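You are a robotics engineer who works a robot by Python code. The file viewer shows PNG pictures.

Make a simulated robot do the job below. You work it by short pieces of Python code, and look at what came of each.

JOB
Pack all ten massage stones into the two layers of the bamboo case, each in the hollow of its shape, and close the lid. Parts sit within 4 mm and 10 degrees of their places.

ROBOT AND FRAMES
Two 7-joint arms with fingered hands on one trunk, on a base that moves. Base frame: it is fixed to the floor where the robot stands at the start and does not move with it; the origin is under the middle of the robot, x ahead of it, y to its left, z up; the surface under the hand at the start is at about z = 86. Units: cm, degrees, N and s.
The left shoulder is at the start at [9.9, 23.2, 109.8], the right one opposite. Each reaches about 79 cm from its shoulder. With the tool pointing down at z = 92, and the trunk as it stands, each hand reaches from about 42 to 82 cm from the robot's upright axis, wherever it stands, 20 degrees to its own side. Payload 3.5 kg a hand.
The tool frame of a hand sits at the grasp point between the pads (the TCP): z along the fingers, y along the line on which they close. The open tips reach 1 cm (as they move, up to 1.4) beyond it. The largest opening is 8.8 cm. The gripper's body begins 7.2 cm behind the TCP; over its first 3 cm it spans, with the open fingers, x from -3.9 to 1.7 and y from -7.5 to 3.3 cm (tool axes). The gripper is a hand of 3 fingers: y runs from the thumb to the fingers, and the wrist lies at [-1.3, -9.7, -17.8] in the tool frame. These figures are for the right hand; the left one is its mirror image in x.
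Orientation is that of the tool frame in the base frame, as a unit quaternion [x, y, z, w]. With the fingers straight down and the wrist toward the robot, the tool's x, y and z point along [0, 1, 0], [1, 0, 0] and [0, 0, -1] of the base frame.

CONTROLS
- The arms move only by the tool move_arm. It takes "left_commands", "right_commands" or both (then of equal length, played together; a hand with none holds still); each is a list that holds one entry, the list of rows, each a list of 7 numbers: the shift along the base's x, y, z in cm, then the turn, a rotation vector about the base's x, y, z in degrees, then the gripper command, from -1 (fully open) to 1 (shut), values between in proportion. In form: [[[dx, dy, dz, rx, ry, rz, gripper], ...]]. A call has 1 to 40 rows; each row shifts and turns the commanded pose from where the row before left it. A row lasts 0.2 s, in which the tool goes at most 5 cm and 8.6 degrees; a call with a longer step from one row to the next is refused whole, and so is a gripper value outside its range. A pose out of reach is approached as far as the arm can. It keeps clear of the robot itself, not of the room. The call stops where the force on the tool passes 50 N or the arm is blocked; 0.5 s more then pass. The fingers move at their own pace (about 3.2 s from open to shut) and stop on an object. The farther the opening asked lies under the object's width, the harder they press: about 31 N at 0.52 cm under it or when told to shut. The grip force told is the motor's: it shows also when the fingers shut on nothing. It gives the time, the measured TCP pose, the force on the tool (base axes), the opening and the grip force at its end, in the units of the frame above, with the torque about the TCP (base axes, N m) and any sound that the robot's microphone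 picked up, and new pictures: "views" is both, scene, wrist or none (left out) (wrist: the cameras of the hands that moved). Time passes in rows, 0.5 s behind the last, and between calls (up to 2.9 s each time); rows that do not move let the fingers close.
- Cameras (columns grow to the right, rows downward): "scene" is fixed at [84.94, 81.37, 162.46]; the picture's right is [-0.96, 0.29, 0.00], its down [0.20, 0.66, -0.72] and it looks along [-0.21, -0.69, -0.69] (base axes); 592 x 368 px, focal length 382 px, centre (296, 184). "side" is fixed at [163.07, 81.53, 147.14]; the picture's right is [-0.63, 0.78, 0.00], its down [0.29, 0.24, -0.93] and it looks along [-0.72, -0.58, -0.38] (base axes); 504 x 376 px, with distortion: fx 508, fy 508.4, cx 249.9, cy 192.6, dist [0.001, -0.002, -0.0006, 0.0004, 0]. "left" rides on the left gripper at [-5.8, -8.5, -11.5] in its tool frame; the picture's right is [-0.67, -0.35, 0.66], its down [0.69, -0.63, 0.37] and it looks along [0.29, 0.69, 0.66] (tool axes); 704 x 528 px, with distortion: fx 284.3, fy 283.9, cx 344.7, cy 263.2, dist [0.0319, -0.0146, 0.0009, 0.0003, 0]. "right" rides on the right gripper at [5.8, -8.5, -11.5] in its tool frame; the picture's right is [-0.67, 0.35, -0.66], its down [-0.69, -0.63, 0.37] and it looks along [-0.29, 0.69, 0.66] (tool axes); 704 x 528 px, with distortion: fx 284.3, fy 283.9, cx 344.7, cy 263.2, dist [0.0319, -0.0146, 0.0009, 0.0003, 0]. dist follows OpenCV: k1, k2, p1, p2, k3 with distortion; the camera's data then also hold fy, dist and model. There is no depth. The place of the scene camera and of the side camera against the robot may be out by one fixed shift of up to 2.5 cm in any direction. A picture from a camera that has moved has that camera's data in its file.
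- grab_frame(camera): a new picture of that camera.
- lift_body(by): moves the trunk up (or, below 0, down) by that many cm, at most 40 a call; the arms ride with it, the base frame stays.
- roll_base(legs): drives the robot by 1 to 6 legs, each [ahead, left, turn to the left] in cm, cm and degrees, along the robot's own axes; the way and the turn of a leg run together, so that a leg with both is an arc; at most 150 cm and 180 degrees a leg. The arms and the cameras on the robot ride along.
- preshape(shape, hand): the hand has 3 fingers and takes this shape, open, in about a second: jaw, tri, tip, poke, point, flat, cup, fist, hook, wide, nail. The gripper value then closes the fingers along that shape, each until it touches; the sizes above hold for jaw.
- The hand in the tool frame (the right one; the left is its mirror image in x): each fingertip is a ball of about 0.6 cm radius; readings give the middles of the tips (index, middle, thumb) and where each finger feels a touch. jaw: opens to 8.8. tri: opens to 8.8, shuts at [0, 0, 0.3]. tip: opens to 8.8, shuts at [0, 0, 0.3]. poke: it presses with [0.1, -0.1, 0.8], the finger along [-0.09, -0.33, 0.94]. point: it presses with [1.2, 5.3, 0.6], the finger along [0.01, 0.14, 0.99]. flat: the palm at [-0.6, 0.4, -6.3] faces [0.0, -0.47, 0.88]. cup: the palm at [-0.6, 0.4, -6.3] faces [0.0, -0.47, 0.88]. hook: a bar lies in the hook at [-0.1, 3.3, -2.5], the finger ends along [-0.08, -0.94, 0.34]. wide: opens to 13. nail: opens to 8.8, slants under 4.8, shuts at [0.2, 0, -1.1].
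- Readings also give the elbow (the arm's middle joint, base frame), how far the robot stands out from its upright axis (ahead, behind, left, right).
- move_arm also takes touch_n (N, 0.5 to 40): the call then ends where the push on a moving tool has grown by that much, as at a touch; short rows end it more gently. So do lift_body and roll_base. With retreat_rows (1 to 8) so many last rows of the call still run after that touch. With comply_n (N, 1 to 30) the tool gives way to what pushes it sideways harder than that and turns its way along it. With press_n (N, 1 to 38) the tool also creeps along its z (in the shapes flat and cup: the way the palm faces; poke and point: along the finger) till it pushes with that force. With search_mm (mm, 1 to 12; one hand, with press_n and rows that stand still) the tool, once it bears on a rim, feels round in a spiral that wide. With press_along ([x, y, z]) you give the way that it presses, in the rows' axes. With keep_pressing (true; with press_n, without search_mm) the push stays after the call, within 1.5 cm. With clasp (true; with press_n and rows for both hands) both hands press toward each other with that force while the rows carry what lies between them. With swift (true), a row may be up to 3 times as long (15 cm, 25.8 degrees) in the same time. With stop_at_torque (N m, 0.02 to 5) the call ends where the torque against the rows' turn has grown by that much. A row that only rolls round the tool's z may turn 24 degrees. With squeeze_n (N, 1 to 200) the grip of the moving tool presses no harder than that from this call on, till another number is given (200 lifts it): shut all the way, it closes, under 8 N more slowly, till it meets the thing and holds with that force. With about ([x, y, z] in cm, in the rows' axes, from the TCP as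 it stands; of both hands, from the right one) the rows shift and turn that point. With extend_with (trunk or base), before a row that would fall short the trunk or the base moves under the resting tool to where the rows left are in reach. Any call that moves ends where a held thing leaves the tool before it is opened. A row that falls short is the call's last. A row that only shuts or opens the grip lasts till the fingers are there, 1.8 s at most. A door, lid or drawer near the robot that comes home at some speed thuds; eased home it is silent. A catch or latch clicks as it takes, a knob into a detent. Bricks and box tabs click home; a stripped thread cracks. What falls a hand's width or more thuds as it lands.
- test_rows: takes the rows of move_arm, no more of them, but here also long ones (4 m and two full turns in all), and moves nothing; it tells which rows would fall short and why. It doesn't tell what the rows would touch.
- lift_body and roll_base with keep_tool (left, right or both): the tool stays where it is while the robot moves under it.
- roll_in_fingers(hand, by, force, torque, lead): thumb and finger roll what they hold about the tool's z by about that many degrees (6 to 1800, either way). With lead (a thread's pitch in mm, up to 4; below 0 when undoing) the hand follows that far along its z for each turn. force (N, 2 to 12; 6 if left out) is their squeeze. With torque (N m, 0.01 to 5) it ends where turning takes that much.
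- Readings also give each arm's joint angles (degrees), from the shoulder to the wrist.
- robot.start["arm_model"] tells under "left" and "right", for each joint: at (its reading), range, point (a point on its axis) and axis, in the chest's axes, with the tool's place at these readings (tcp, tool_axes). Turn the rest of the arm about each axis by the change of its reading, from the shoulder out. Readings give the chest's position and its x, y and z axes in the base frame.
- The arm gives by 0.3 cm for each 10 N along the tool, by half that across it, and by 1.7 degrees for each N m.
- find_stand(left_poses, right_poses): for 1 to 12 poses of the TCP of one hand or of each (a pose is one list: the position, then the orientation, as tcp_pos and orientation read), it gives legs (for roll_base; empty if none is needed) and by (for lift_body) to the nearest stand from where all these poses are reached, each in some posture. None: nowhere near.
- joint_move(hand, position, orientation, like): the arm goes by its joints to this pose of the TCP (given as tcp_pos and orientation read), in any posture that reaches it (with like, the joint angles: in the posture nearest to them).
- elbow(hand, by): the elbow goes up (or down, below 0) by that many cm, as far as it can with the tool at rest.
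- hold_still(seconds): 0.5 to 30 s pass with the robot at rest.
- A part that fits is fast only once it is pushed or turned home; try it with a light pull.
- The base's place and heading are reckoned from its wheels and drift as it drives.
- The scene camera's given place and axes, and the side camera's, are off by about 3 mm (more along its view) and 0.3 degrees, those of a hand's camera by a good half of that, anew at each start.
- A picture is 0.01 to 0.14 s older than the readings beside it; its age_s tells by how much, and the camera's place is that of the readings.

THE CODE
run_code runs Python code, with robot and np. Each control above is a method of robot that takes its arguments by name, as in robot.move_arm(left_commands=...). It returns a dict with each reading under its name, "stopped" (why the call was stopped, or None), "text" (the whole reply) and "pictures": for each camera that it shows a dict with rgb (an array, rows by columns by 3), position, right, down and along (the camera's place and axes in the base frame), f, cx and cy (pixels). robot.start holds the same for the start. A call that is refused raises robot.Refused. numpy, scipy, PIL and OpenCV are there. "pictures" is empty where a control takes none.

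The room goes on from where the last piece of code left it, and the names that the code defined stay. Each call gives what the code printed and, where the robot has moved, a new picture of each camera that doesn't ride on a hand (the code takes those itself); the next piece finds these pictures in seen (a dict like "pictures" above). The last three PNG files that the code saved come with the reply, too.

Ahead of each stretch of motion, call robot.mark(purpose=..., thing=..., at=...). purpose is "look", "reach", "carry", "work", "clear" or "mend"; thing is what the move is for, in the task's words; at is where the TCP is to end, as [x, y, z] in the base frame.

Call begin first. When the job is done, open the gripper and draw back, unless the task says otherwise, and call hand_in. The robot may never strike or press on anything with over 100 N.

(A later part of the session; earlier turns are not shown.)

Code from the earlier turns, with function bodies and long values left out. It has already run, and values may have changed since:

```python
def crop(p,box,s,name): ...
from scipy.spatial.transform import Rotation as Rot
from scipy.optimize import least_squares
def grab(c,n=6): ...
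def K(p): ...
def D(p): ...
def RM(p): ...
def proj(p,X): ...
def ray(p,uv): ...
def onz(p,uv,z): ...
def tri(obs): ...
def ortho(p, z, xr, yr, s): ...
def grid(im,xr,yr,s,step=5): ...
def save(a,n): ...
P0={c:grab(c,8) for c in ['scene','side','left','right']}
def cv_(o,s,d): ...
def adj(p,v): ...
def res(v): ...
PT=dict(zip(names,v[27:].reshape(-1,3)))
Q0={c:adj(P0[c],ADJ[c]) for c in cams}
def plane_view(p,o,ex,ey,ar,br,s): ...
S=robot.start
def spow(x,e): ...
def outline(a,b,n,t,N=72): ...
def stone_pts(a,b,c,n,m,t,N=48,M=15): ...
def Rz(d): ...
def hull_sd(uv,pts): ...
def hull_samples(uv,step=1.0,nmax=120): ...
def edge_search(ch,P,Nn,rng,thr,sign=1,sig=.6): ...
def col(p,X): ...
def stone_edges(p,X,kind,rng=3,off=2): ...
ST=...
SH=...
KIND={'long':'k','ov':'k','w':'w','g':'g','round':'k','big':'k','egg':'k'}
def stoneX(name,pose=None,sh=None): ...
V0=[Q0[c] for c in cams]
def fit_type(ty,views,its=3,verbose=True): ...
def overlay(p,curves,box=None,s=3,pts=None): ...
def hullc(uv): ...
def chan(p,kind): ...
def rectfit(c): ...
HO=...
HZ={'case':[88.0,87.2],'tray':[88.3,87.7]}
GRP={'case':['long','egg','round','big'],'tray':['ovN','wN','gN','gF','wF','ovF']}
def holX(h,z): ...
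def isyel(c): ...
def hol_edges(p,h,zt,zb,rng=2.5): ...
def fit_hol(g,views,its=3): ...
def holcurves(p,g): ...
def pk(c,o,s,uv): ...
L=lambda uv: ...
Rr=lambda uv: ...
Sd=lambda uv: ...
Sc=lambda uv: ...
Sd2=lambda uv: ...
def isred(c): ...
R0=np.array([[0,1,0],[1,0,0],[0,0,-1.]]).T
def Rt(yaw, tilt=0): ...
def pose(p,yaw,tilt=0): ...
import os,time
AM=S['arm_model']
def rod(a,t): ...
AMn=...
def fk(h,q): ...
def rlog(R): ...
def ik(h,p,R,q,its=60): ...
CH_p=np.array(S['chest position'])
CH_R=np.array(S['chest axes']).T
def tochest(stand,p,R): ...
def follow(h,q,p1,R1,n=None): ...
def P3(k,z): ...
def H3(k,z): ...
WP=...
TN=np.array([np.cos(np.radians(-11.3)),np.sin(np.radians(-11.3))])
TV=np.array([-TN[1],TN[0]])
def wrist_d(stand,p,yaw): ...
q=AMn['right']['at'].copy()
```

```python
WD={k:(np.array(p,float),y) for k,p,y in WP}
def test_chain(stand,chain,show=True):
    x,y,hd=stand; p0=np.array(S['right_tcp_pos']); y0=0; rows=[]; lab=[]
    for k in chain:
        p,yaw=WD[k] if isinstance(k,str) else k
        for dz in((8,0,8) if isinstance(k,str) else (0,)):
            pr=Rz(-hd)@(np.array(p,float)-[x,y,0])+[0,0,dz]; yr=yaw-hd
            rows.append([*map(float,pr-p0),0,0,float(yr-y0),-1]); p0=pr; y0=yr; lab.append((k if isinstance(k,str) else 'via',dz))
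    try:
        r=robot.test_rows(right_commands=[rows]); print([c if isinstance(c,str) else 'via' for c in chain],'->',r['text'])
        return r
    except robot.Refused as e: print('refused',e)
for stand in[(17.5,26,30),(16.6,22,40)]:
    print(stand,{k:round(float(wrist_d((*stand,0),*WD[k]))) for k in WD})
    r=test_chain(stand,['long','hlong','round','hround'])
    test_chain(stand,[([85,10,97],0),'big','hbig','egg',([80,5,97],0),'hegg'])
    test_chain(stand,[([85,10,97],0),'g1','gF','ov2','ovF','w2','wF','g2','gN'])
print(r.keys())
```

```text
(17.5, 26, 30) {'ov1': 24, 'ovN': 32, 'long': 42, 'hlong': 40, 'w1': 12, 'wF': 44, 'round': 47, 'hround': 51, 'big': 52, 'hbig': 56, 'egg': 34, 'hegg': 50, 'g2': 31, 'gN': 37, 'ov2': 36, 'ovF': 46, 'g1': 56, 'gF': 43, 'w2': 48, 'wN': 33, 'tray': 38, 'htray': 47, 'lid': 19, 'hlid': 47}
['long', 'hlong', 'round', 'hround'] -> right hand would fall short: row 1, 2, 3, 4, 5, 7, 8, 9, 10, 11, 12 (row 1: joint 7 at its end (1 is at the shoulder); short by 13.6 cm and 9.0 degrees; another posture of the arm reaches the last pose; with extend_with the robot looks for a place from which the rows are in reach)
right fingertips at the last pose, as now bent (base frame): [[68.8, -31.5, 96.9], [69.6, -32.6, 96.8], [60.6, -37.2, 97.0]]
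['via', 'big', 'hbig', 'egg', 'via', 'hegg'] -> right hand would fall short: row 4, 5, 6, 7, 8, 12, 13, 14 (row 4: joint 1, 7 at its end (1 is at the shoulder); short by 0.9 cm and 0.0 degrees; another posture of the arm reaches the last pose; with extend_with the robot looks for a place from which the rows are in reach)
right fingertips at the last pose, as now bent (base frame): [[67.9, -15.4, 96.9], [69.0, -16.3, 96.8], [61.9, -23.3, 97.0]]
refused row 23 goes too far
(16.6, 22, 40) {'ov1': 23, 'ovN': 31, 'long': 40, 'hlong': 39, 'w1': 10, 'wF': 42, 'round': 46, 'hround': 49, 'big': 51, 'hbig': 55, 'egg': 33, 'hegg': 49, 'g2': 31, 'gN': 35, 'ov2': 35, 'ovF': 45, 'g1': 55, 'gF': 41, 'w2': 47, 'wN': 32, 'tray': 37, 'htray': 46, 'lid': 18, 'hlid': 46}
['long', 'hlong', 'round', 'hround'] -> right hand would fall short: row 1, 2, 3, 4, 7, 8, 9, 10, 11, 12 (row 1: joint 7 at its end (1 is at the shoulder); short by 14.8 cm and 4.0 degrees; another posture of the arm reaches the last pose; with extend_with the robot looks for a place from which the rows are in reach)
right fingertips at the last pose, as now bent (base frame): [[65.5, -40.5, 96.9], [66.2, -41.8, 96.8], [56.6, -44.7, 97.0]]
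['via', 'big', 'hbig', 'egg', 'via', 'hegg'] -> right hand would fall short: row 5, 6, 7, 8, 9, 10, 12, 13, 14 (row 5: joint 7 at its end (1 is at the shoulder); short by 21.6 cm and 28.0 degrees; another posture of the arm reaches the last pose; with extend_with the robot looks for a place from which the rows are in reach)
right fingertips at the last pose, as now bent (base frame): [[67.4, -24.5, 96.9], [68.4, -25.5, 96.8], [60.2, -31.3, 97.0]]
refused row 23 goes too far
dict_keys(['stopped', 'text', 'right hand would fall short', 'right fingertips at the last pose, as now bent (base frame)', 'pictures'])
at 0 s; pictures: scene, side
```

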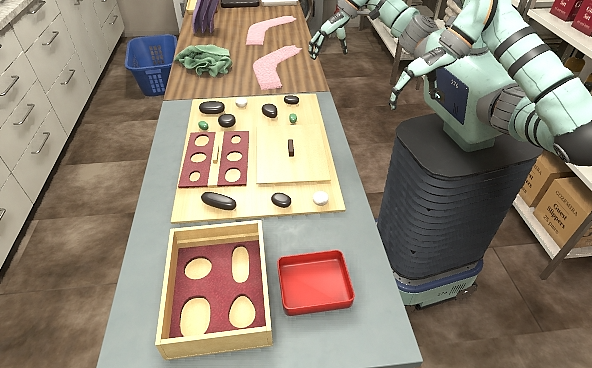

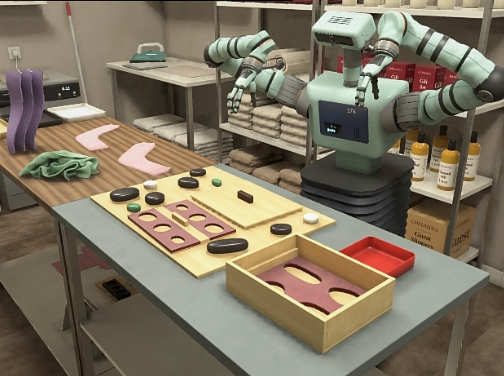

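```python
def sim_chain(stand,chain,q,h='right',show=True):
    for k in chain:
        p,yaw=WD[k] if isinstance(k,str) else k
        ws=0
        for dz in((8,0,8) if isinstance(k,str) else (0,)):
            q,e,w=follow(h,q,*tochest(stand,np.array(p,float)+[0,0,dz],Rt(yaw))); ws=max(ws,w)
            if dz==0: qq=q.copy()
        el=CH_R@fk(h,qq)[2][3]+CH_p
        if show: print((k if isinstance(k,str) else 'via').ljust(7),np.degrees(qq).round(0),'err',round(ws,1),'elbow',el.round(0))
    return q
stand=(16.6,22,40,0)
chain=['long','hlong','round','hround','big','hbig',([80,5,97],0),'egg',([80,5,97],0),'hegg',([85,10,97],0),'g1','gF','ov2','ovF','w2','wF','g2','gN']
qa=AMn['right']['at'].copy(); qf=qa.copy(); qf[4]+=np.pi; qf[5]*=-1; qf[6]+=np.pi
print('flipped'); q=sim_chain(stand,chain,qf)
print('as is'); q=sim_chain(stand,chain[:6],qa)
```

```text
flipped
long    [  98.  120. -109.  106.  126.  -37.  -12.] err 0.0 elbow [  8. -52. 117.]
hlong   [ 96.  81. -90. 110.  90. -98. 136.] err 0.0 elbow [ 27. -47. 115.]
round   [  75.  145. -120.   90.  162.  -27.  -34.] err 7.2 elbow [ -4. -47. 122.]
hround  [ 61.  80. -44.  77. 113. -63.   4.] err 1.9 elbow [ 24. -50. 107.]
big     [  68.  133. -124.   73.  153.  -21.    5.] err 0.0 elbow [  2. -50. 121.]
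hbig    [-64. 145.  54.  73. 140. -23. -12.] err 6.3 elbow [ 27. -43. 118.]
via     [ -31.   81.   57.  120.   96. -100.   86.] err 0.0 elbow [  2. -54. 107.]
egg     [ -52.   35.   72.  125.   87. -127.  127.] err 0.0 elbow [-18. -40. 100.]
via     [ -23.   79.   53.  121.   97. -106.   86.] err 0.0 elbow [  3. -54. 105.]
hegg    [-64. 145.  58.  80. 148. -29. -27.] err 3.6 elbow [ 27. -43. 118.]
via     [-31.  99.  48. 109.  94. -85.  87.] err 0.0 elbow [  8. -54. 114.]
g1      [-20.  64.  70.  60. 111. -99. -15.] err 0.0 elbow [ -1. -52.  99.]
gF      [-33.  88.  39. 100.  81. -76.  84.] err 0.0 elbow [  4. -54. 110.]
ov2     [ -46.   25.   81.  122.  101. -158.  152.] err 0.0 elbow [-18. -36.  96.]
ovF     [  12.   46.   73.   94.   66. -123.   38.] err 0.0 elbow [ 10. -47.  88.]
w2      [  -1.   43.  106.   91.   66. -128.   25.] err 0.0 elbow [  2. -47.  88.]
wF      [  17.   43.   62.  101.   64. -127.   51.] err 0.0 elbow [ 12. -46.  87.]
g2      [ -13.   15.  113.  133.  129. -162.   58.] err 0.0 elbow [ -6. -34.  82.]
gN      [  13.   32.   84.  120.   86. -154.   54.] err 0.0 elbow [  9. -42.  83.]
as is
long    [  36.  124.  -56.  115.  -91.   15. -170.] err 5.4 elbow [ 10. -50. 122.]
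hlong   [  76.   78.  -63.  109. -162.  110. -116.] err 0.0 elbow [ 27. -48. 109.]
round   [  66.  145. -116.  102.  -75.    7. -170.] err 7.3 elbow [ -3. -46. 124.]
hround  [ -64.  135.   53.   86.  -90.   22. -170.] err 6.3 elbow [ 23. -47. 118.]
big     [ -59.   67.   60.   74. -120.   59. -166.] err 4.3 elbow [ -9. -50. 109.]
hbig    [ -64.  145.   55.   78.  -82.   19. -170.] err 6.8 elbow [ 27. -43. 118.]
at 0 s; pictures: none, as the robot has not moved
```

```python
def wrap(a): return (a+np.pi)%(2*np.pi)-np.pi
def sub1(a,u,v):
    u=u-a*(a@u); v=v-a*(a@v); return np.arctan2(a@np.cross(u,v),u@v)
def wrist_sols(h,q4,R):
    m=AMn[h]; R4=np.eye(3)
    for i in range(4): R4=R4@rod(m['ax'][i],q4[i]-m['at'][i])
    M=R4.T@R@m['R'].T; a1,a2,a3=m['ax'][4:]; v=M@a3; u=a3; d=a1@a2
    al=(d*(a2@u)-a1@v)/(d*d-1); be=(d*(a1@v)-a2@u)/(d*d-1); g2=(1-al*al-be*be-2*al*be*d)/(1-d*d)
    if g2<0: return []
    out=[]
    for sg in(1,-1):
        z=al*a1+be*a2+sg*np.sqrt(g2)*np.cross(a1,a2); t2=sub1(a2,u,z); t1=sub1(a1,z,v)
        Rr_=(rod(a1,t1)@rod(a2,t2)).T@M; w=np.cross(a3,[.3,.5,.8]); t3=sub1(a3,w,Rr_@w)
        out.append(wrap(np.array([t1,t2,t3])+m['at'][4:]))
    return sorted(out,key=lambda s:-s[1])
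UPc=CH_R.T@np.array([0,0,1.])
def swivel(h,Ps):
    a=Ps[5]-Ps[1]; a/=np.linalg.norm(a); o=np.cross(a,UPc)*(1 if h=='right' else -1); o/=np.linalg.norm(o); up=UPc-a*(a@UPc); up/=np.linalg.norm(up)
    e=Ps[3]-Ps[1]; return np.arctan2(e@up,e@o)
def arm4(h,pw,sw,q0):
    def f(q):
        Ps=fk(h,np.r_[q,0,0,0])[2]; return np.r_[Ps[5]-pw,20*wrap(swivel(h,Ps)-sw)]
    s=least_squares(f,q0,method='lm',max_nfev=200); return s.x,np.abs(s.fun).max()
WT={'right':np.array([-1.3,-9.7,-17.8]),'left':np.array([1.3,-9.7,-17.8])}
def sols(h,stand,p,yaw,sws=(40,20,0,-20,-45,-70)):
    pc,Rc=tochest(stand,p,Rt(yaw)); pw=pc+Rc@WT[h]; out=[]; rg=AMn[h]['rng']
    for sw in sws:
        q,e=arm4(h,pw,np.radians(sw),np.radians([75+sw*.6,90,-70,80])); q=wrap(q)
        if e>.1: continue
        ws=wrist_sols(h,q,Rc); okA=((q>rg[:4,0])&(q<rg[:4,1])).all()
        ez=(CH_R@fk(h,np.r_[q,0,0,0])[2][3]+CH_p)[2]+stand[3]
        out.append((sw,q,okA,ez,[(w,((w>rg[4:,0]+.05)&(w<rg[4:,1]-.05)).all()) for w in ws]))
    return out
def show_sols(h,stand,keys,sws=(30,0,-30,-60)):
    for k in keys:
        p,yaw=WD[k] if isinstance(k,str) else k
        print(k)
        for sw,q,ok,ez,ws in sols(h,stand,p,yaw,sws):
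            print('   ',sw,np.degrees(q).round().astype(int),'' if ok else 'X','ez',round(ez),*[f"{np.degrees(w).round().astype(int)}{'' if o else 'X'}" for w,o in ws])
show_sols('right',(0,0,0,0),[(S['right_tcp_pos'],0)])
show_sols('right',stand,['long','hlong','round','hround','big','hbig','egg','hegg','g1','gF','ov2','ovF','w2','g2','gN'])
```

```text
([43.07, -17.88, 110.4], 0)
    30 [ 167   82 -123  130]  ez 131 [-104   78 -129] [120 -78  95]
    0 [108  80 -51 130]  ez 120 [-131  118 -145] [ 129 -118  115]
    -30 [ 85  57 -18 128]  ez 110
    -60 [ 81  31  -1 128]  ez 103
long
    30 [ 81 120 -94 106]  ez 118 [-66  34 147] [131 -34 -16]
    0 [ 154  133 -147  103]  ez 109 [-102   59  150] [110 -59   2]
    -30 [  0  66  33 103]  ez 97 [-129   92  141] [105 -92  15]
    -60 [ 17  48  42 104]  ez 89 [-163  124  117]X [ 103 -124   23]
hlong
    30 [ 116   79 -115  110]  ez 119 [-140   85  -93] [ 89 -85 136]
    0 [ 70  76 -55 109]  ez 108 [-167  115 -121]X [  90 -115  136]
    -30 [ 50  57 -20 108]  ez 96 [ 154  144 -159] [  88 -144  135]
    -60 [-136 -178  180  101] X ez 91 [126 143 177]X [  58 -143  109]
round
    30 [  94  153 -120   91] X ez 117 [-66  36 150] [132 -36 -12]
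    0 [ 119  163 -115   90] X ez 108 [-102   59  153] [110 -59   5]
    -30 [ 142  170 -106   89] X ez 99 [-131   85  142] [ 98 -85  11]
    -60 [165 173 -95  89] X ez 93 [-162  110  122]X [  89 -110   12]
hround
    30 [ 103   85 -110   78]  ez 116 [-62  39 145] [138 -39 -15]
    0 [ 62  81 -47  78]  ez 107 [-99  62 150] [114 -62   3]
    -30 [ 48  65 -11  77]  ez 99 [-130   85  140] [100 -85   9]
    -60 [49 47 13 77]  ez 93 [-162  108  122]X [  87 -108   11]
big
    30 [ 102  144 -126   72]  ez 115 [ -92   41 -167] [109 -41  34]
    0 [ 125  153 -119   71] X ez 108 [-122   61 -174]X [ 91 -61  38]
    -30 [ 147  159 -109   70] X ez 101 [-148   80  171]X [ 77 -80  36]
    -60 [168 163 -97  70] X ez 96 [-175   94  153]X [ 61 -94  29]
hbig
    30 [ 102   64 -105   57]  ez 114 [-62  44 147] [141 -44 -10]
    0 [ 83  63 -65  56]  ez 108 [-99  61 150] [113 -61   3]
    -30 [ 70  53 -30  56]  ez 102 [-131   79  143] [ 94 -79   7]
    -60 [67 40 -1 56]  ez 98 [-161   94  129] [ 76 -94   6]
egg
    30 [  85  169 -117  123] X ez 120 [-142   75  -98] [ 80 -75 124]
    0 [ 111  180 -113  122] X ez 108 [-163  103 -125]X [  81 -102  119]
    -30 [-42  32  76 125]  ez 95 [ 161  140 -162] [  88 -140  126]
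    -60 [ 163 -168  -93  122] X ez 88 [132 145 164] [  68 -145  100]
hegg
    30 [ 107   70 -109   79]  ez 116 [-60  40 141] [140 -40 -19]
    0 [ 78  69 -61  78]  ez 108 [-98  62 147] [115 -62   0]
    -30 [ 62  55 -26  78]  ez 99 [-129   86  137] [101 -86   7]
    -60 [58 37  0 77]  ez 93 [-161  109  119] [  89 -109    9]
g1
    30 [ 113  134 -135   56]  ez 114 [-46  62  97] [167 -62 -49]X
    0 [ 135  143 -127   55]  ez 109 [-83  74 105] [138 -74 -34]
    -60 [ 173  154 -102   54] X ez 100 [-151  108   91] [  98 -108  -20]
gF
    30 [ 85 122 -99 104]  ez 118 [-127   53 -121] [ 81 -53  87]
    0 [ 149  135 -142  102]  ez 109 [-147   77 -143] [ 76 -77  80]
    -30 [ -3  66  37 101]  ez 97 [-171  105 -169]X [  76 -105   78]
    -60 [ 15  48  45 102]  ez 89 [160 125 161] [  67 -125   68]
ov2
    30 [ 91 167  57 -96] X ez 120 [  45   79 -101] [-90 -79 124]
    0 [ 109 -172 -111  118] X ez 108 [-168  114 -120]X [  87 -114  136]
    -60 [ 158 -176   96  -95] X ez 88 [ -47  133 -178]X [-128 -133  100]
ovF
    30 [  95  138 -116   94]  ez 118 [-105   39 -152] [ 95 -39  47]
    0 [ 129  148 -123   92] X ez 108 [-128   63 -167] [ 86 -63  48]
    -30 [ 155  159 -121   91] X ez 99 [-152   86  174]X [ 78 -86  44]
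    -60 [ 178  168 -113   90] X ez 93 [-179  105  150]X [  68 -105   37]
w2
    0 [ 115  170 -113   86] X ez 108 [-116   60  176]X [ 96 -60  28]
    -30 [ 137  175 -100   86] X ez 100 [-142   83  161] [ 85 -83  29]
    -60 [-22  51 -86 -68] X ez 91 [ 12  99 139] [-107  -99   20]
g2
    30 [  86 -176   54 -107] X ez 120 [115  33 144] [-48 -33 -19]
    0 [ -72   24 -111 -111] X ez 108 [ 72  59 160] [-76 -59  12]
    -30 [ 131 -161   87 -106] X ez 96 [ 51  89 137] [-76 -89   9]
    -60 [ 155 -163  105 -106] X ez 87 [ 19 119 114] [ -80 -119   15]
gN
    30 [  87  155 -113  119] X ez 120 [-120   38 -138] [ 80 -38  62]
    0 [ 118  165 -116  118] X ez 108 [-134   66 -160] [ 82 -66  56]
    -30 [ 144  175 -113  117] X ez 97 [-155   94  175]X [ 82 -94  52]
    -60 [ 170 -177 -105  116] X ez 89 [178 119 145]X [  79 -119   46]
at 0 s; pictures: none, as the robot has not moved
```

```python
st0=(0,0,0,0)
show_sols('right',st0,[([53.5,-20.8,100],-14),'g2','gN','egg',([59.8,-26.9,103],-79)],(20,0,-20,-40))
so=sols('right',st0,[53.5,-20.8,100],-13.6,(0,))[0]
qg=np.r_[so[1],so[4][1][0]]; print(np.degrees(qg))
for s in np.linspace(0,1,11):
    p,R,Ps,_=fk('right',qa+(qg-qa)*s); print(round(s,1),CH_R@p+CH_p,CH_R@Ps[5]+CH_p,(CH_R@R)[:,2])
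```

```text
([53.5, -20.8, 100], -14)
    20 [122  76 -96 118]  ez 122 [-132   87 -120] [ 99 -87 112]
    0 [ 93  72 -60 118]  ez 114 [-150  111 -136] [ 102 -111  115]
    -20 [ 75  61 -35 117]  ez 106 [-175  135 -160]X [ 106 -135  121]
    -40 [ 67  45 -18 117]  ez 99 [138 173 155]X [ 124 -173  141]X
g2
    20 [105  72 -96 121]  ez 116 [-148   83 -107] [ 80 -83 120]
    0 [ 78  69 -63 120]  ez 108 [-161  102 -127]X [  82 -102  117]
    -20 [ 61  57 -39 120]  ez 99 [-180  121 -149]X [  83 -121  114]
    -40 [-131  173  156  113] X ez 94 [ 162  126 -169]X [  70 -125   99]
gN
    20 [104  37 -94  53]  ez 112 [-125   67 -136] [ 92 -67  81]
    0 [ 95  36 -73  53]  ez 108 [-144   78 -144] [ 80 -78  80]
    -20 [ 88  31 -52  53]  ez 104 [-163   87 -153]X [ 68 -87  77]
    -40 [ 82  25 -33  53]  ez 101 [ 179   94 -164]X [ 55 -94  72]
egg
    20 [104  55 -94  85]  ez 114 [-148  121  -91] [ 116 -121  172]X
    0 [ 88  53 -69  85]  ez 108 [-179  144 -113]X [ 116 -144 -178]X
    -20 [ 76  46 -47  84]  ez 102
    -40 [ 68  35 -29  84]  ez 96
([59.8, -26.9, 103], -79)
    20 [119  58 -94  81]  ez 121 [-149  137 -111] [ 134 -137  172]X
    0 [104  55 -68  81]  ez 115
    -20 [ 91  48 -45  80]  ez 110
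    -40 [ 84  38 -26  80]  ez 105
[  92.77   72.44  -59.65  118.11  101.89 -110.26  114.89]
0.0 [ 42.72 -18.04 110.61] [ 33.   -19.31 128.38] [ 0.  0. -1.]
0.1 [ 40.21 -10.6  110.29] [ 34.2  -19.26 127.64] [-0.2   0.44 -0.88]
0.2 [ 37.7   -4.04 113.57] [ 35.39 -19.23 126.83] [-0.35  0.8  -0.48]
0.3 [ 37.6    0.01 119.56] [ 36.56 -19.22 125.94] [-0.26  0.96  0.07]
0.4 [ 41.2    0.75 125.46] [ 37.7  -19.23 124.99] [0.11 0.86 0.5 ]
0.5 [ 47.61  -1.48 128.21] [ 38.81 -19.27 123.96] [0.6  0.57 0.56]
0.6 [ 54.35  -5.52 126.34] [ 39.89 -19.33 122.87] [0.94 0.24 0.24]
0.7 [ 58.9  -10.07 120.51] [ 40.93 -19.41 121.7 ] [ 0.96  0.02 -0.27]
0.8 [ 59.96 -14.27 112.79] [ 41.92 -19.51 120.47] [ 0.7  -0.07 -0.71]
0.9 [ 57.71 -17.82 105.45] [ 42.87 -19.63 119.16] [ 0.33 -0.05 -0.94]
1.0 [ 53.48 -20.84 100.01] [ 43.77 -19.78 117.8 ] [-0. -0. -1.]
at 0 s; pictures: none, as the robot has not moved
```

```python
so=sols('right',st0,[53.5,-20.8,99],-13.6,(10,))[0]
qg=np.r_[so[1],so[4][1][0]]
robot.mark(purpose="reach",thing="small green massage stone",at=[53.5,-20.8,88.7])
try:
    LAST=robot.joint_move(hand='right',position=[53.5,-20.7,99.],orientation=pose([0,0,0],-13.6)[3:],like=[float(t) for t in np.degrees(qg)])
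    print(LAST['text'])
    p=grab('right',4); save(overlay(p,[hullc(proj(p,stoneX(k))) for k in ST]+holcurves(p,'tray'),None,2),'a.png'); PW=[p]
except robot.Refused as e: print('refused',e)
```

```text
time_s: 4.7
left_tcp_pos: [39.86, 21.6, 117.82]
left_orientation: [0.707, 0.707, -0.001, -0.001]
left_force: [0.4, 1.2, 0.2]
left_torque: [-0.01, -0.02, -0.01]
left_gripper_width: 8.79
left_finger_force: 0.1
left_shape: jaw
left_fingertips: [[-0.5, 4.9, 0.25], [0.84, 5.05, 0.26], [-0.07, -5.04, 0.16]]
left_joint angles: [118.4, 87.6, -48.6, 124.3, 147.1, -127.1, 112.5]
left_elbow: [23.07, 47.4, 122.6]
right_tcp_pos: [53.49, -20.72, 99.02]
right_orientation: [0.784, 0.62, -0.002, -0.001]
right_force: [-1.1, 0.0, 0.3]
right_torque: [0.04, 0.0, 0.0]
right_gripper_width: 8.78
right_finger_force: 0.1
right_shape: jaw
right_fingertips: [[0.5, 4.84, 0.25], [-0.91, 4.96, 0.26], [0.01, -5.04, 0.16]]
right_joint angles: [105.1, 75.7, -76.4, 119.6, 99.6, -98.9, 113.7]
right_elbow: [29.75, -44.76, 117.35]
trunk travel left (down, up): [-16.4, 29.0]
robot x, y, heading: [-0.02, 0.06, -0.1]
stands out: [59.7, 23.2, 53.9, 51.5]
chest position: [4.06, 0.06, 108.12]
chest axes: [[0.9743, 0.0, -0.2255], [0.0, 1.0, -0.0001], [0.2255, 0.0001, 0.9743]]
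at 5 s; pictures: scene, side, a.png
```

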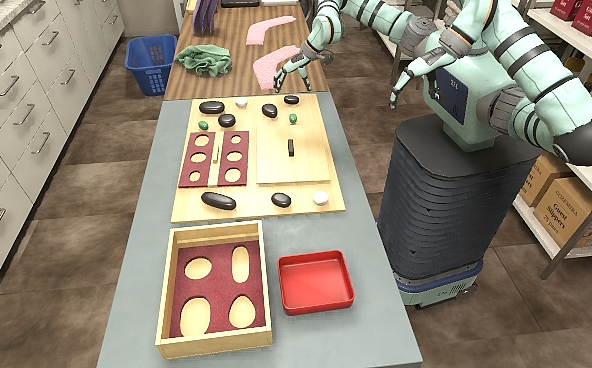

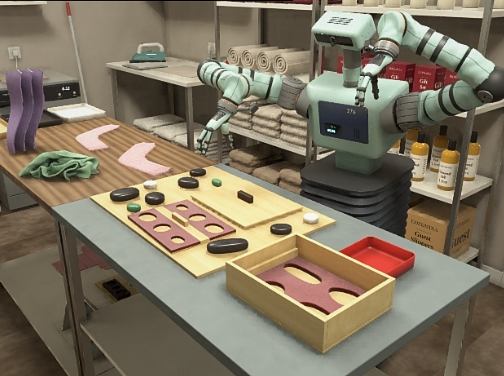

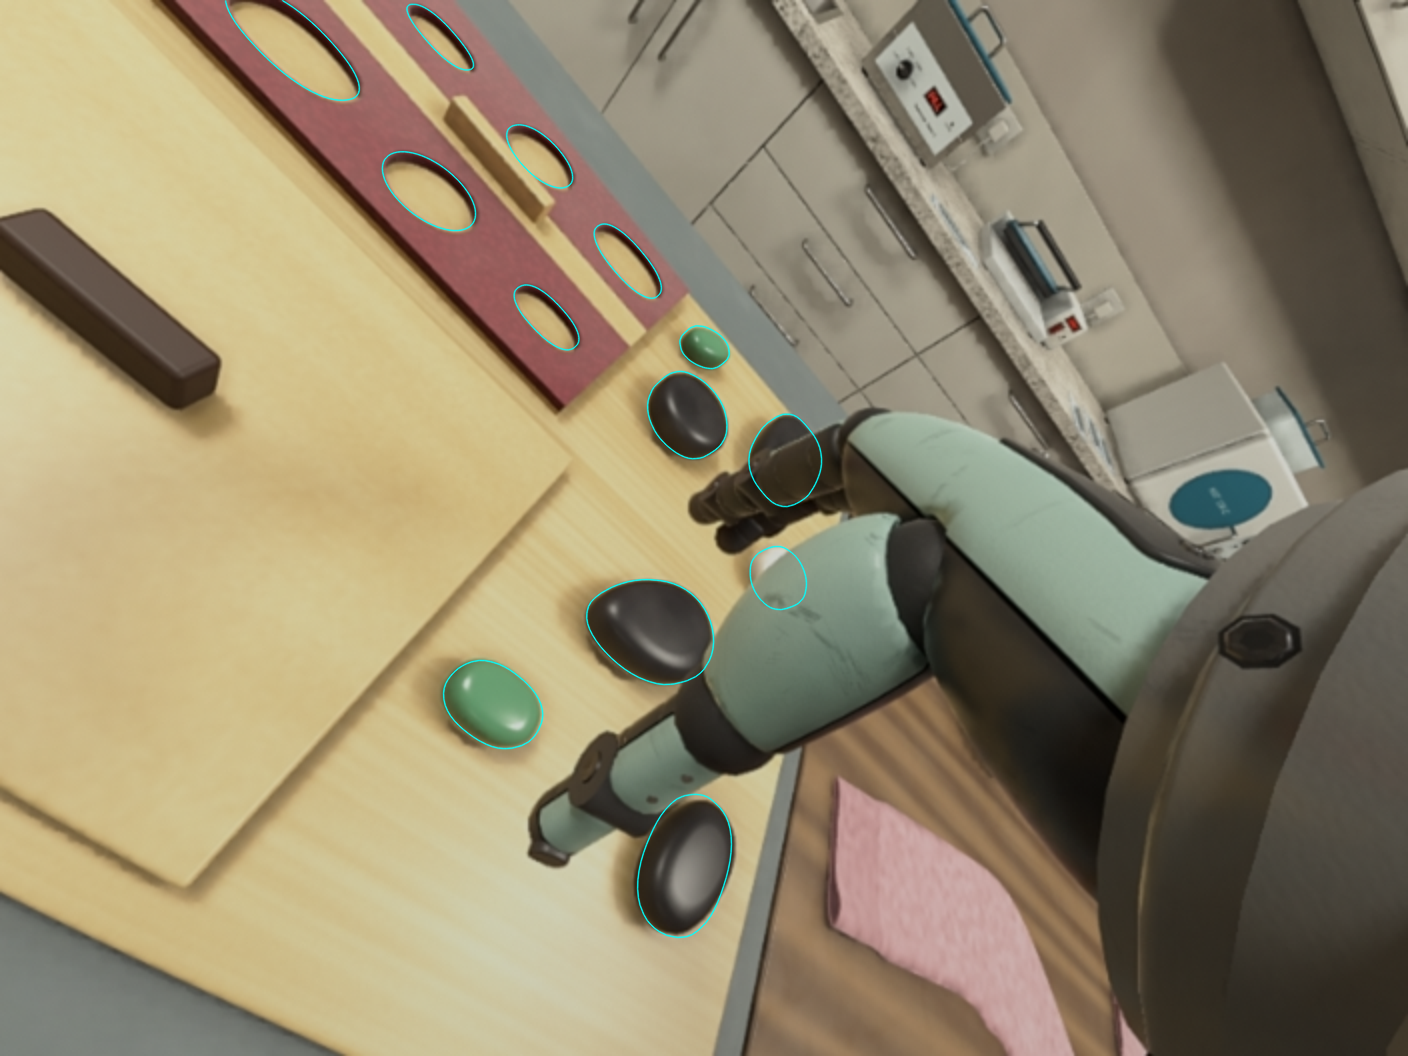

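```python
def yaw_of(r,h='right'):
    R=Rot.from_quat(r[h+'_orientation']).as_matrix(); return np.degrees(np.arctan2(R[1,1]-R[0,0],R[0,1]+R[1,0]))
def test_chain(stand,chain,cur=None):
    x,y,hd=stand; p0=np.array(LAST['right_tcp_pos']); y0=yaw_of(LAST); rows=[]; lab=[]
    cx,cy,ch=LAST['robot x, y, heading']
    for k in chain:
        p,yaw=WD[k] if isinstance(k,str) else k
        for dz in((8,0,8) if isinstance(k,str) else (0,)):
            pr=Rz(ch-hd)@(np.array(p,float)-[x,y,0])+[cx,cy,dz]; yr=yaw-hd+ch
            rows.append([*map(float,pr-p0),0,0,float(yr-y0),-1]); p0=pr; y0=yr; lab.append((k if isinstance(k,str) else 'via'))
    try:
        r=robot.test_rows(right_commands=[rows]); print('  ',{k:lab.index(k)+1 for k in lab},'->',r['text'].split('\n')[0][:200])
        return r
    except robot.Refused as e: print('refused',e)
V=([82,8,98],0)
for stand in[(20.2,29.6,20),(18.4,25.9,30),(17.6,22,40)]:
    print(stand)
    test_chain(stand,[([70,25,99],30),'long','hlong','round','hround'])
    test_chain(stand,[([70,25,99],30),V,'big','hbig',V,'egg'])
    test_chain(stand,[([70,25,99],30),V,'egg',V,'hegg'])
    test_chain(stand,[([70,25,99],30),V,'g1','gF','w2','wF'])
WD['w1']=(WD['w1'][0],70)
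for stand in[(21,38.6,-8),(15,36,0),(8,34,15)]:
    print(stand)
    test_chain(stand,[V,'ov2','ovF','ov1','ovN'])
    test_chain(stand,[V,'w1','wN','tray','htray','lid','hlid'])
```

```text
(20.2, 29.6, 20)
   {'via': 1, 'long': 2, 'hlong': 5, 'round': 8, 'hround': 11} -> every row is in reach
   {'via': 1, 'big': 3, 'hbig': 6, 'egg': 10} -> every row is in reach
   {'via': 1, 'egg': 3, 'hegg': 7} -> every row is in reach
   {'via': 1, 'g1': 3, 'gF': 6, 'w2': 9, 'wF': 12} -> every row is in reach
(18.4, 25.9, 30)
   {'via': 1, 'long': 2, 'hlong': 5, 'round': 8, 'hround': 11} -> every row is in reach
   {'via': 1, 'big': 3, 'hbig': 6, 'egg': 10} -> every row is in reach
   {'via': 1, 'egg': 3, 'hegg': 7} -> every row is in reach
   {'via': 1, 'g1': 3, 'gF': 6, 'w2': 9, 'wF': 12} -> every row is in reach
(17.6, 22, 40)
   {'via': 1, 'long': 2, 'hlong': 5, 'round': 8, 'hround': 11} -> every row is in reach
   {'via': 1, 'big': 3, 'hbig': 6, 'egg': 10} -> every row is in reach
   {'via': 1, 'egg': 3, 'hegg': 7} -> every row is in reach
   {'via': 1, 'g1': 3, 'gF': 6, 'w2': 9, 'wF': 12} -> every row is in reach
(21, 38.6, -8)
   {'via': 1, 'ov2': 2, 'ovF': 5, 'ov1': 8, 'ovN': 11} -> every row is in reach
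   {'via': 1, 'w1': 2, 'wN': 5, 'tray': 8, 'htray': 11, 'lid': 14, 'hlid': 17} -> every row is in reach
(15, 36, 0)
   {'via': 1, 'ov2': 2, 'ovF': 5, 'ov1': 8, 'ovN': 11} -> every row is in reach
   {'via': 1, 'w1': 2, 'wN': 5, 'tray': 8, 'htray': 11, 'lid': 14, 'hlid': 17} -> every row is in reach
(8, 34, 15)
   {'via': 1, 'ov2': 2, 'ovF': 5, 'ov1': 8, 'ovN': 11} -> right hand would fall short: row 5, 7 (row 5: the arm is stretched; short by 0.4 cm and 1.0 degrees; another posture of the arm reaches the last pose; with extend_with the robot looks for a place from
   {'via': 1, 'w1': 2, 'wN': 5, 'tray': 8, 'htray': 11, 'lid': 14, 'hlid': 17} -> every row is in reach
at 5 s; pictures: scene, side
```

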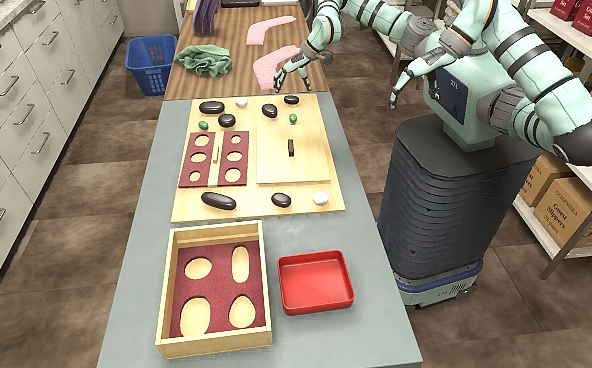

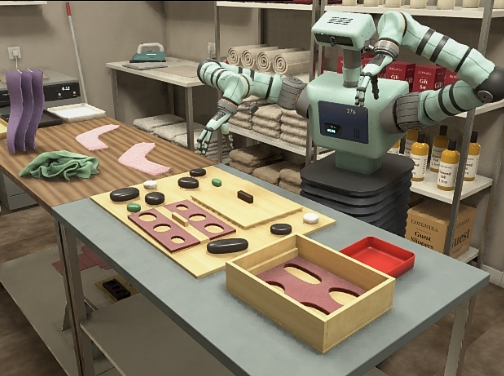

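```python
def gval(w): return float(np.clip(1-w/4.4,-1,1))
GRIP=-1.
def brief(r):
    print('t',r['time_s'],'stop',r['stopped'],'| tcp',r['right_tcp_pos'],'yaw',round(yaw_of(r),1),'F',r['right_force'],'T',r['right_torque'],'w',r['right_gripper_width'],'gf',r['right_finger_force'])
    print('   tips',r['right_fingertips'],'q',r['right_joint angles'],'elbow',r['right_elbow'])
    std={'stopped','text','time_s','pictures','trunk travel left (down, up)','robot x, y, heading','stands out','chest position','chest axes'}|{'right_'+k for k in('tcp_pos','orientation','force','torque','gripper_width','finger_force','shape','fingertips','joint angles','elbow')}
    ex={k:v for k,v in r.items() if k not in std and not k.startswith('left_')}
    if ex: print('   ',ex)
def curpose(): return np.array(LAST['right_tcp_pos'],float),Rot.from_quat(LAST['right_orientation']).as_matrix()
def make_rows(pts,R1=None,g=None,v=3.6,w=7.5,blend=3,rot=(0,1),nmin=2,dyaw=None,gfrom=0):
    """pts: way points after the present pose; corners are rounded; turn is spread over the part rot of the way"""
    p0,Ra=curpose(); pts=[p0]+[np.array(p,float) for p in pts]
    C=[pts[0]]
    for i in range(1,len(pts)-1):
        a,b,c=pts[i-1:i+2]; la,lc=np.linalg.norm(a-b),np.linalg.norm(c-b); bl=blend[i-1] if np.ndim(blend) else blend
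        A=b+(a-b)/la*min(bl,la*(.5 if i>1 else .9)); B=b+(c-b)/lc*min(bl,lc*(.5 if i<len(pts)-2 else .9))
        C+=[(1-t)**2*A+2*t*(1-t)*b+t*t*B for t in np.linspace(0,1,15)]
    C=np.array(C+[pts[-1]]); Ls=np.r_[0,np.cumsum(np.linalg.norm(np.diff(C,axis=0),axis=1)+1e-9)]
    rv=np.zeros(3) if R1 is None else np.degrees(Rot.from_matrix(R1@Ra.T).as_rotvec())
    s=np.linspace(0,1,401); X=np.stack([np.interp(s*Ls[-1],Ls,C[:,i]) for i in range(3)],1)
    u=np.clip((s-rot[0])/(rot[1]-rot[0]),0,1); u=.6*u+.4*u*u*(3-2*u) if rot!=(0,1) else u
    cost=np.maximum(np.linalg.norm(np.diff(X,axis=0),axis=1)/v,np.diff(u)*np.linalg.norm(rv)/w)+1e-9
    T=np.r_[0,np.cumsum(cost)]; n=max(nmin,1)
    while True:
        k=np.arange(n); wt=np.minimum(1,np.minimum(k+1,n-k)/3.5)
        if wt.sum()>=T[-1]: break
        n+=1
    tt=np.r_[0,np.cumsum(wt)]/wt.sum()*T[-1]
    Xs=np.stack([np.interp(tt,T,X[:,i]) for i in range(3)],1); us=np.interp(tt,T,u); ss=np.interp(tt,T,s)
    g=GRIP if g is None else g
    return [[*map(float,Xs[i+1]-Xs[i]),*map(float,rv*(us[i+1]-us[i])),float(g if ss[i]>=gfrom else GRIP)] for i in range(n)]
def run(rows,quiet=False,**kw):
    global LAST,GRIP
    assert len(rows)<=40,len(rows)
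    LAST=robot.move_arm(right_commands=[rows],**kw); GRIP=rows[-1][6]
    if not quiet: brief(LAST)
    return LAST
def look(n=4):
    p=grab('right',n); p['tcp']=curpose(); p['tips']=np.array(LAST['right_fingertips']); p['base']=LAST['robot x, y, heading']; PW.append(p); return p
PW[0]['tcp']=curpose(); PW[0]['tips']=np.array(LAST['right_fingertips']); PW[0]['base']=LAST['robot x, y, heading']
def fit_stone(p,k,pose0=None,free_z=False,kind=None):
    ty=ST[k][3]; v=np.r_[ST[k][:3] if pose0 is None else pose0,0.]; v0=v.copy()
    for rng in(6,3,2):
        E=stone_edges(p,stoneX(k,v[:3])+[0,0,v[3]],kind or KIND[ty],rng,3)
        s=least_squares(lambda v:np.r_[hull_sd(proj(p,stoneX(k,v[:3])+[0,0,v[3]]),E)/.7,(v[2]-v0[2])/10,v[3]/(.5 if free_z else .001)],v,loss='soft_l1',x_scale=[.1,.1,3,.1]); v=s.x
    return v,len(E),round(np.median(np.abs(s.fun))*.7,2)
for k in('g2','egg','ov2','round','g1'): print(k,np.round(ST[k][:3],2),fit_stone(PW[0],k))
def tcp_for(xy,yaw,z,off=(-.1,-.05)): return np.r_[xy[:2],z]-Rt(yaw)@np.array([off[0],off[1],0])
robot.mark(purpose="reach",thing="small green massage stone",at=[53.5,-20.8,88.7])
run(make_rows([tcp_for(ST['g2'],-13.6,92)],Rt(-13.6),gval(4.3),nmin=7))
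p=look()
def tipc(p):
    t,R=p['tcp']; sp=stone_pts(.6,.6,.6,2,2,0,24,11); return [hullc(proj(p,sp+t+R@x)) for x in p['tips']]
print(fit_stone(p,'g2'))
save(overlay(p,[hullc(proj(p,stoneX(k))) for k in ST]+holcurves(p,'tray')+tipc(p),None,2),'a.png')
```

```text
g2 [ 53.46 -20.83  76.44] (array([ 53.5 , -20.76,  76.69,  -0.  ]), 120, np.float64(0.22))
egg [ 59.81 -26.89 100.72] (array([ 59.65, -26.67, 109.47,   0.  ]), 95, np.float64(0.6))
ov2 [ 50.67 -31.83 -15.89] (array([ 50.63, -31.86, -33.26,  -0.  ]), 104, np.float64(0.09))
round [ 74.86 -25.4    0.93] (array([ 74.78, -25.45,  10.77,  -0.  ]), 108, np.float64(0.15))
g1 [ 82.63 -25.32 -63.72] (array([ 82.55, -25.37, -59.46,  -0.  ]), 63, np.float64(0.1))
t 6.4 stop None | tcp [53.57, -20.75, 91.95] yaw -13.6 F [-0.2, 0.9, -0.2] T [0.01, 0.0, -0.01] w 4.3 gf 0.1
   tips [[0.47, 2.76, 0.32], [-0.92, 2.62, 0.23], [-0.05, -2.82, 0.24]] q [96.3, 73.5, -79.0, 121.8, 86.7, -93.8, 117.7] elbow [30.74, -45.13, 114.11]
    {"right joints allow a turn about the tool's z of": [80.0, -140.0]}
(array([ 53.63, -20.93,  77.43,   0.  ]), 85, np.float64(0.17))
at 6 s; pictures: scene, side, a.png
```

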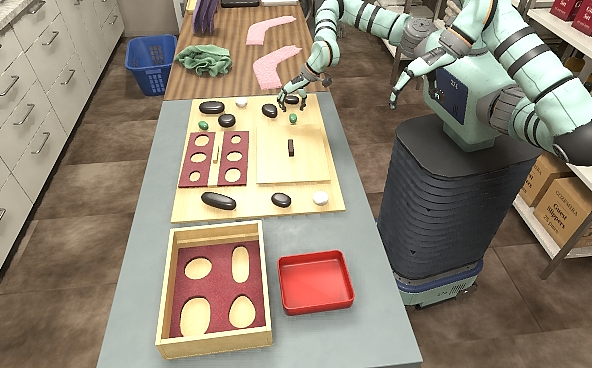

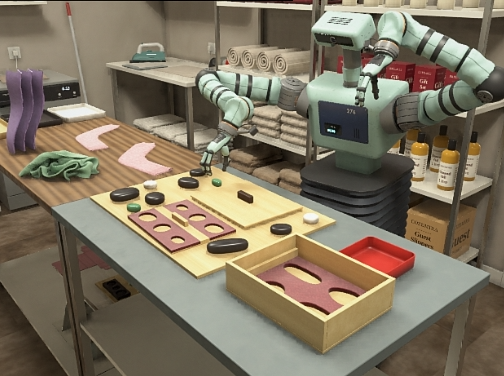

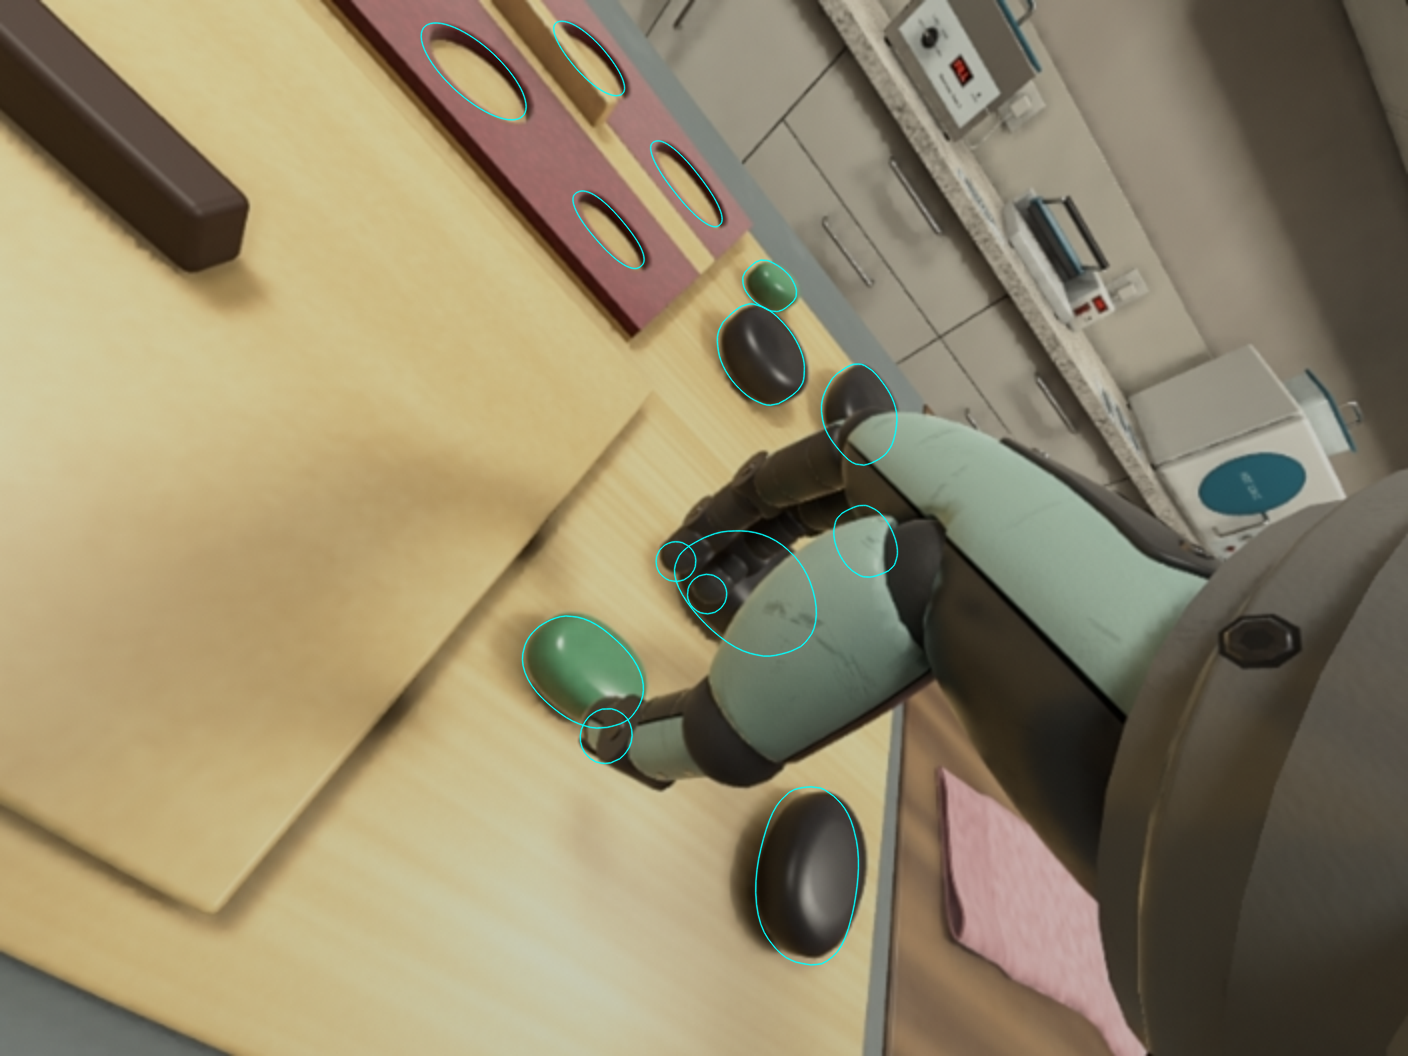

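```python
from functools import lru_cache
_sp=lru_cache(4096)(lambda t: stone_pts(*t,N=48,M=15))
def rz(d):
    c,s=np.cos(np.radians(d)),np.sin(np.radians(d)); return np.array([[c,-s,0],[s,c,0],[0,0,1.]])
def rv2m(v):
    v=np.radians(v); a=np.linalg.norm(v); return np.eye(3) if a<1e-12 else rod(v/a,a)
M={} # the map
for k in ST: M['s_'+k]=np.array(ST[k][:3],float)
M['s_ov2'][2]=-33; M['s_egg'][2]=107
for k in SH: M['sh_'+k]=np.array(SH[k],float)
M['zb']=np.array([87.13]); M['he']=np.zeros(6)
M['tray']=np.array([81.0,-8.43,-14.06,88.24,.63]); M['case']=np.array([87.29,35.31,-9.65,87.98,.92])
M['lay_tray']=np.array([5.29,8.18]); M['lay_case']=np.array([4.71,5.85])
HL={'long':('case',-1,-1,90,'long'),'egg':('case',-1,1,-90,'egg'),'round':('case',1,-1,90,'round'),'big':('case',1,1,90,'big'),
'ovN':('tray',-1,1,90,'ov'),'wN':('tray',-1,0,90,'w'),'gN':('tray',-1,-1,90,'g'),'gF':('tray',1,1,90,'g'),'wF':('tray',1,0,90,'w'),'ovF':('tray',1,-1,90,'ov')}
for k,v in HL.items(): M['hs_'+v[4]]=np.array(HO[k][3:7])
def hpose(k,m=None):
    m=m or M; g,i,j,a,ty=HL[k]; c=m[g]; l=m['lay_'+g]; xy=c[:2]+rz(c[2])[:2,:2]@[i*l[0],j*l[1]]
    return np.r_[xy,c[2]+a,m['hs_'+ty]],c[3],c[3]-c[4]
def holX(h,z):
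    o=outline(*h[3:7],N=64); return np.c_[o,np.zeros(len(o))]@rz(h[2]).T+[h[0],h[1],z]
def sX(k,m=None):
    m=m or M; sh=m['sh_'+ST[k][3]]; s=m['s_'+k]; return _sp(tuple(sh))@rz(s[2]).T+[s[0],s[1],m['zb'][0]+sh[2]]
def camof(p,m=None):
    m=m or M; q=dict(p); A=RM(p); pos=np.array(p['position'],float); piv=pos
    if 'tcp' in p:
        t,R=p['tcp']; he=m['he']; pos=pos+R@he[:3]; A=A@rv2m(R@he[3:]).T; piv=t
    v=m[p['id']]; Rv=rv2m(v[3:]); pos=piv+Rv@(pos-piv)+v[:3]; A=A@Rv.T
    if p.get('stand'):
        b=m[p['stand']]; B=rz(b[2]); pos=PIV+B@(pos-PIV)+[b[0],b[1],0]; A=A@B.T
    q['position']=pos; q['right'],q['down'],q['along']=A; return q
PIV=np.array([75.,0,0])
def camkeys(p): return [p['id']]+(['he'] if 'tcp' in p else [])+([p['stand']] if p.get('stand') else [])
STEP=lambda k,i: 1e-3
def solve(blocks,priors,free,its=4):
    idx={};n=0
    for k in free: idx[k]=n; n+=len(M[k])
    for it in range(its):
        H=np.zeros((n,n)); g=np.zeros(n); allr=[]
        for keys,f,wt in blocks:
            r=f(M); allr.append(r); w=wt/(1+(r/1.0)**2); cols=[];ii=[]
            for k in keys:
                if k not in idx: continue
                for i in range(len(M[k])):
                    m=dict(M); v=M[k].copy(); v[i]+=2e-3; m[k]=v; cols.append((f(m)-r)/2e-3); ii.append(idx[k]+i)
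            if not ii: continue
            J=np.array(cols).T; H[np.ix_(ii,ii)]+=J.T@(J*w[:,None]); g[ii]+=J.T@(w*r)
        for k in free:
            mu,sg=priors.get(k,(M[k],np.full(len(M[k]),5.))); sg=np.array(sg,float)*np.ones(len(M[k])); s=slice(idx[k],idx[k]+len(M[k]))
            H[s,s]+=np.diag(1/sg**2); g[s]+=(M[k]-mu)/sg**2
        d=-np.linalg.solve(H,g)
        for k in free: M[k]=M[k]+d[idx[k]:idx[k]+len(M[k])]
    C=np.sqrt(np.diag(np.linalg.inv(H)))
    return {k:C[idx[k]:idx[k]+len(M[k])] for k in free},(np.median(np.abs(np.concatenate(allr))) if allr else None)
def view_blocks(p,rng=3,only=None):
    q=camof(p); B=[]; ck=camkeys(p); pts=[]
    for k in p['stones']:
        if only and k not in only: continue
        ty=ST[k][3]; uv=proj(q,sX(k))
        if uv.min()<-200 or uv.max()>900: continue
        E=stone_edges(q,sX(k),KIND[ty],rng,2.5)
        if len(E)>15: B.append((ck+['s_'+k,'sh_'+ty,'zb'],lambda m,k=k,E=E:hull_sd(proj(camof(p,m),sX(k,m)),E)/.5,min(1,20/len(E))*(.25 if ty=='w' else 1))); pts.append(E)
    for k in p['hols']:
        if only and 'h'+k not in only: continue
        g=HL[k][0]; e,e2=hol_edges(q,*hpose(k),rng)
        if len(e)>15:
            def f(m,k=k,e=e,e2=e2):
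                h,zt,zb=hpose(k,m); c=camof(p,m); ut=proj(c,holX(h,zt))
                return np.r_[np.maximum(hull_sd(ut,e),hull_sd(proj(c,holX(h,zb)),e))/.5,hull_sd(ut,e2)/.7 if len(e2) else []]
            B.append((ck+[g,'lay_'+g,'hs_'+HL[k][4]],f,min(1,20/len(e)))); pts+=[e,e2]
    p['edges']=np.vstack(pts) if pts else np.zeros((0,2))
    return B
ONB=list(ST); EMPTY=list(HL); STAND=None; VIEWS=[]; PRI={}
def reg(p,sg=(.03,.03,.03,.08,.08,.08)):
    p['id']='v%d'%len(VIEWS); VIEWS.append(p); M[p['id']]=np.zeros(6); PRI[p['id']]=(np.zeros(6),sg)
    p['stones']=list(ONB); p['hols']=list(EMPTY); p['stand']=STAND if 'tcp' in p else None; return p
vs=reg(dict(Q0['scene']),(.3,)*3+(.2,)*3); vd=reg(dict(Q0['side']),(.3,)*3+(.2,)*3); reg(dict(P0['left']),(.17,)*6)
p=dict(P0['right']); p['tcp']=(np.array(S['right_tcp_pos']),Rot.from_quat(S['right_orientation']).as_matrix()); reg(p)
for p in PW: reg(p)
PRI['he']=(np.zeros(6),(.17,)*6)
for k in SH: PRI['sh_'+k]=(np.r_[M['sh_'+k][:3],2 if k in('w','round') else M['sh_'+k][3],3.4,.2 if k=='egg' else 0],(.3,.3,.3,.01 if k in('w','round') else .3,.5,.1 if k=='egg' else .002))
for k in SH: PRI['hs_'+k]=(np.r_[M['hs_'+k][:2],2 if k in('w','round') else M['hs_'+k][2],.2 if k=='egg' else 0],(.3,.3,.01 if k in('w','round') else .3,.1 if k=='egg' else .002))
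def full_ba(views,rngs=(4,2.5)):
    for rng in rngs:
        B=sum([view_blocks(p,rng if 'tcp' in p else 2) for p in views],[])
        free=sorted(set(sum([b[0] for b in B],[]))); sd,med=solve(B,PRI,free,3)
    for k in free: print(k,M[k].round(2),'+-',sd[k].round(2) if k in('he','zb','tray','case') or k[:2]=='s_' else '')
    print('med',med)
t=time.time(); full_ba(VIEWS); print(time.time()-t)
def show(p,name='a.png',box=None,s=2,extra=(),edges=False):
    q=camof(p); cs=[hullc(proj(q,sX(k))) for k in p['stones']]+[proj(q,holX(*hpose(k)[:2])) for k in p['hols']]+list(extra)
    save(overlay(p,cs,box,s,p.get('edges') if edges else None),name)
show(PW[0],'a.png',(150,100,450,500),3); show(PW[1],'b.png',(180,100,480,500),3)
```

```text
case [87.35 35.13 -9.68 88.07  0.93] +- [0.12 0.12 0.13 0.13 0.02]
he [ 0.01 -0.05 -0.01 -0.06 -0.03 -0.08] +- [0.1  0.1  0.11 0.06 0.06 0.08]
hs_big [ 4.6   3.04  2.47 -0.  ] +- 
hs_egg [3.75 2.66 2.02 0.2 ] +- 
hs_g [ 2.13  1.49  2.35 -0.  ] +- 
hs_long [ 5.13  2.03  2.75 -0.  ] +- 
hs_ov [ 2.96  2.2   2.27 -0.  ] +- 
hs_round [ 3.07  3.03  2.   -0.  ] +- 
hs_w [ 2.31  2.35  2.   -0.  ] +- 
lay_case [4.72 5.86] +- 
lay_tray [5.31 8.19] +- 
s_big [ 78.44 -34.74 -16.9 ] +- [0.12 0.11 0.79]
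s_egg [ 59.64 -26.88 111.34] +- [0.11 0.11 0.83]
s_g1 [ 82.65 -25.38 -59.69] +- [0.12 0.11 1.22]
s_g2 [ 53.51 -20.79  76.65] +- [0.1  0.1  0.75]
s_long [ 83.27  10.09 -37.59] +- [0.11 0.1  0.54]
s_ov1 [ 67.47  14.28 -44.85] +- [0.1  0.1  1.56]
s_ov2 [ 50.68 -31.85 -33.85] +- [0.11 0.11 1.04]
s_round [ 74.87 -25.48   1.77] +- [0.11 0.11 3.69]
s_w1 [ 57.39  16.66 -30.68] +- [0.11 0.1  4.71]
s_w2 [ 68.1  -35.45   6.42] +- [0.13 0.13 4.86]
sh_big [ 4.3   2.81  1.36  2.67  3.61 -0.  ] +- 
sh_egg [3.53 2.51 1.33 2.26 3.85 0.09] +- 
sh_g [ 1.97  1.26  1.07  2.34  3.36 -0.  ] +- 
sh_long [4.94 1.78 1.38 2.81 3.46 0.  ] +- 
sh_ov [2.79 2.04 1.07 2.24 3.11 0.  ] +- 
sh_round [2.84 2.84 1.35 2.   3.64 0.  ] +- 
sh_w [1.97 2.1  1.17 2.   3.22 0.  ] +- 
tray [ 81.03  -8.52 -14.03  88.31   0.65] +- [0.11 0.1  0.09 0.13 0.01]
v0 [ 0.02 -0.21  0.23  0.06 -0.08 -0.07] +- 
v1 [ 0.09 -0.24 -0.02  0.13  0.12  0.01] +- 
v2 [-0.15 -0.11 -0.07  0.03 -0.1   0.04] +- 
v3 [ 0.03 -0.02  0.03 -0.02 -0.   -0.05] +- 
v4 [ 0.02 -0.04  0.02 -0.04 -0.05  0.01] +- 
v5 [-0.05  0.07 -0.05  0.06  0.04  0.06] +- 
zb [87.21] +- [0.13]
med 0.21968742957241716
4.356295585632324
at 6 s; pictures: a.png, b.png
```

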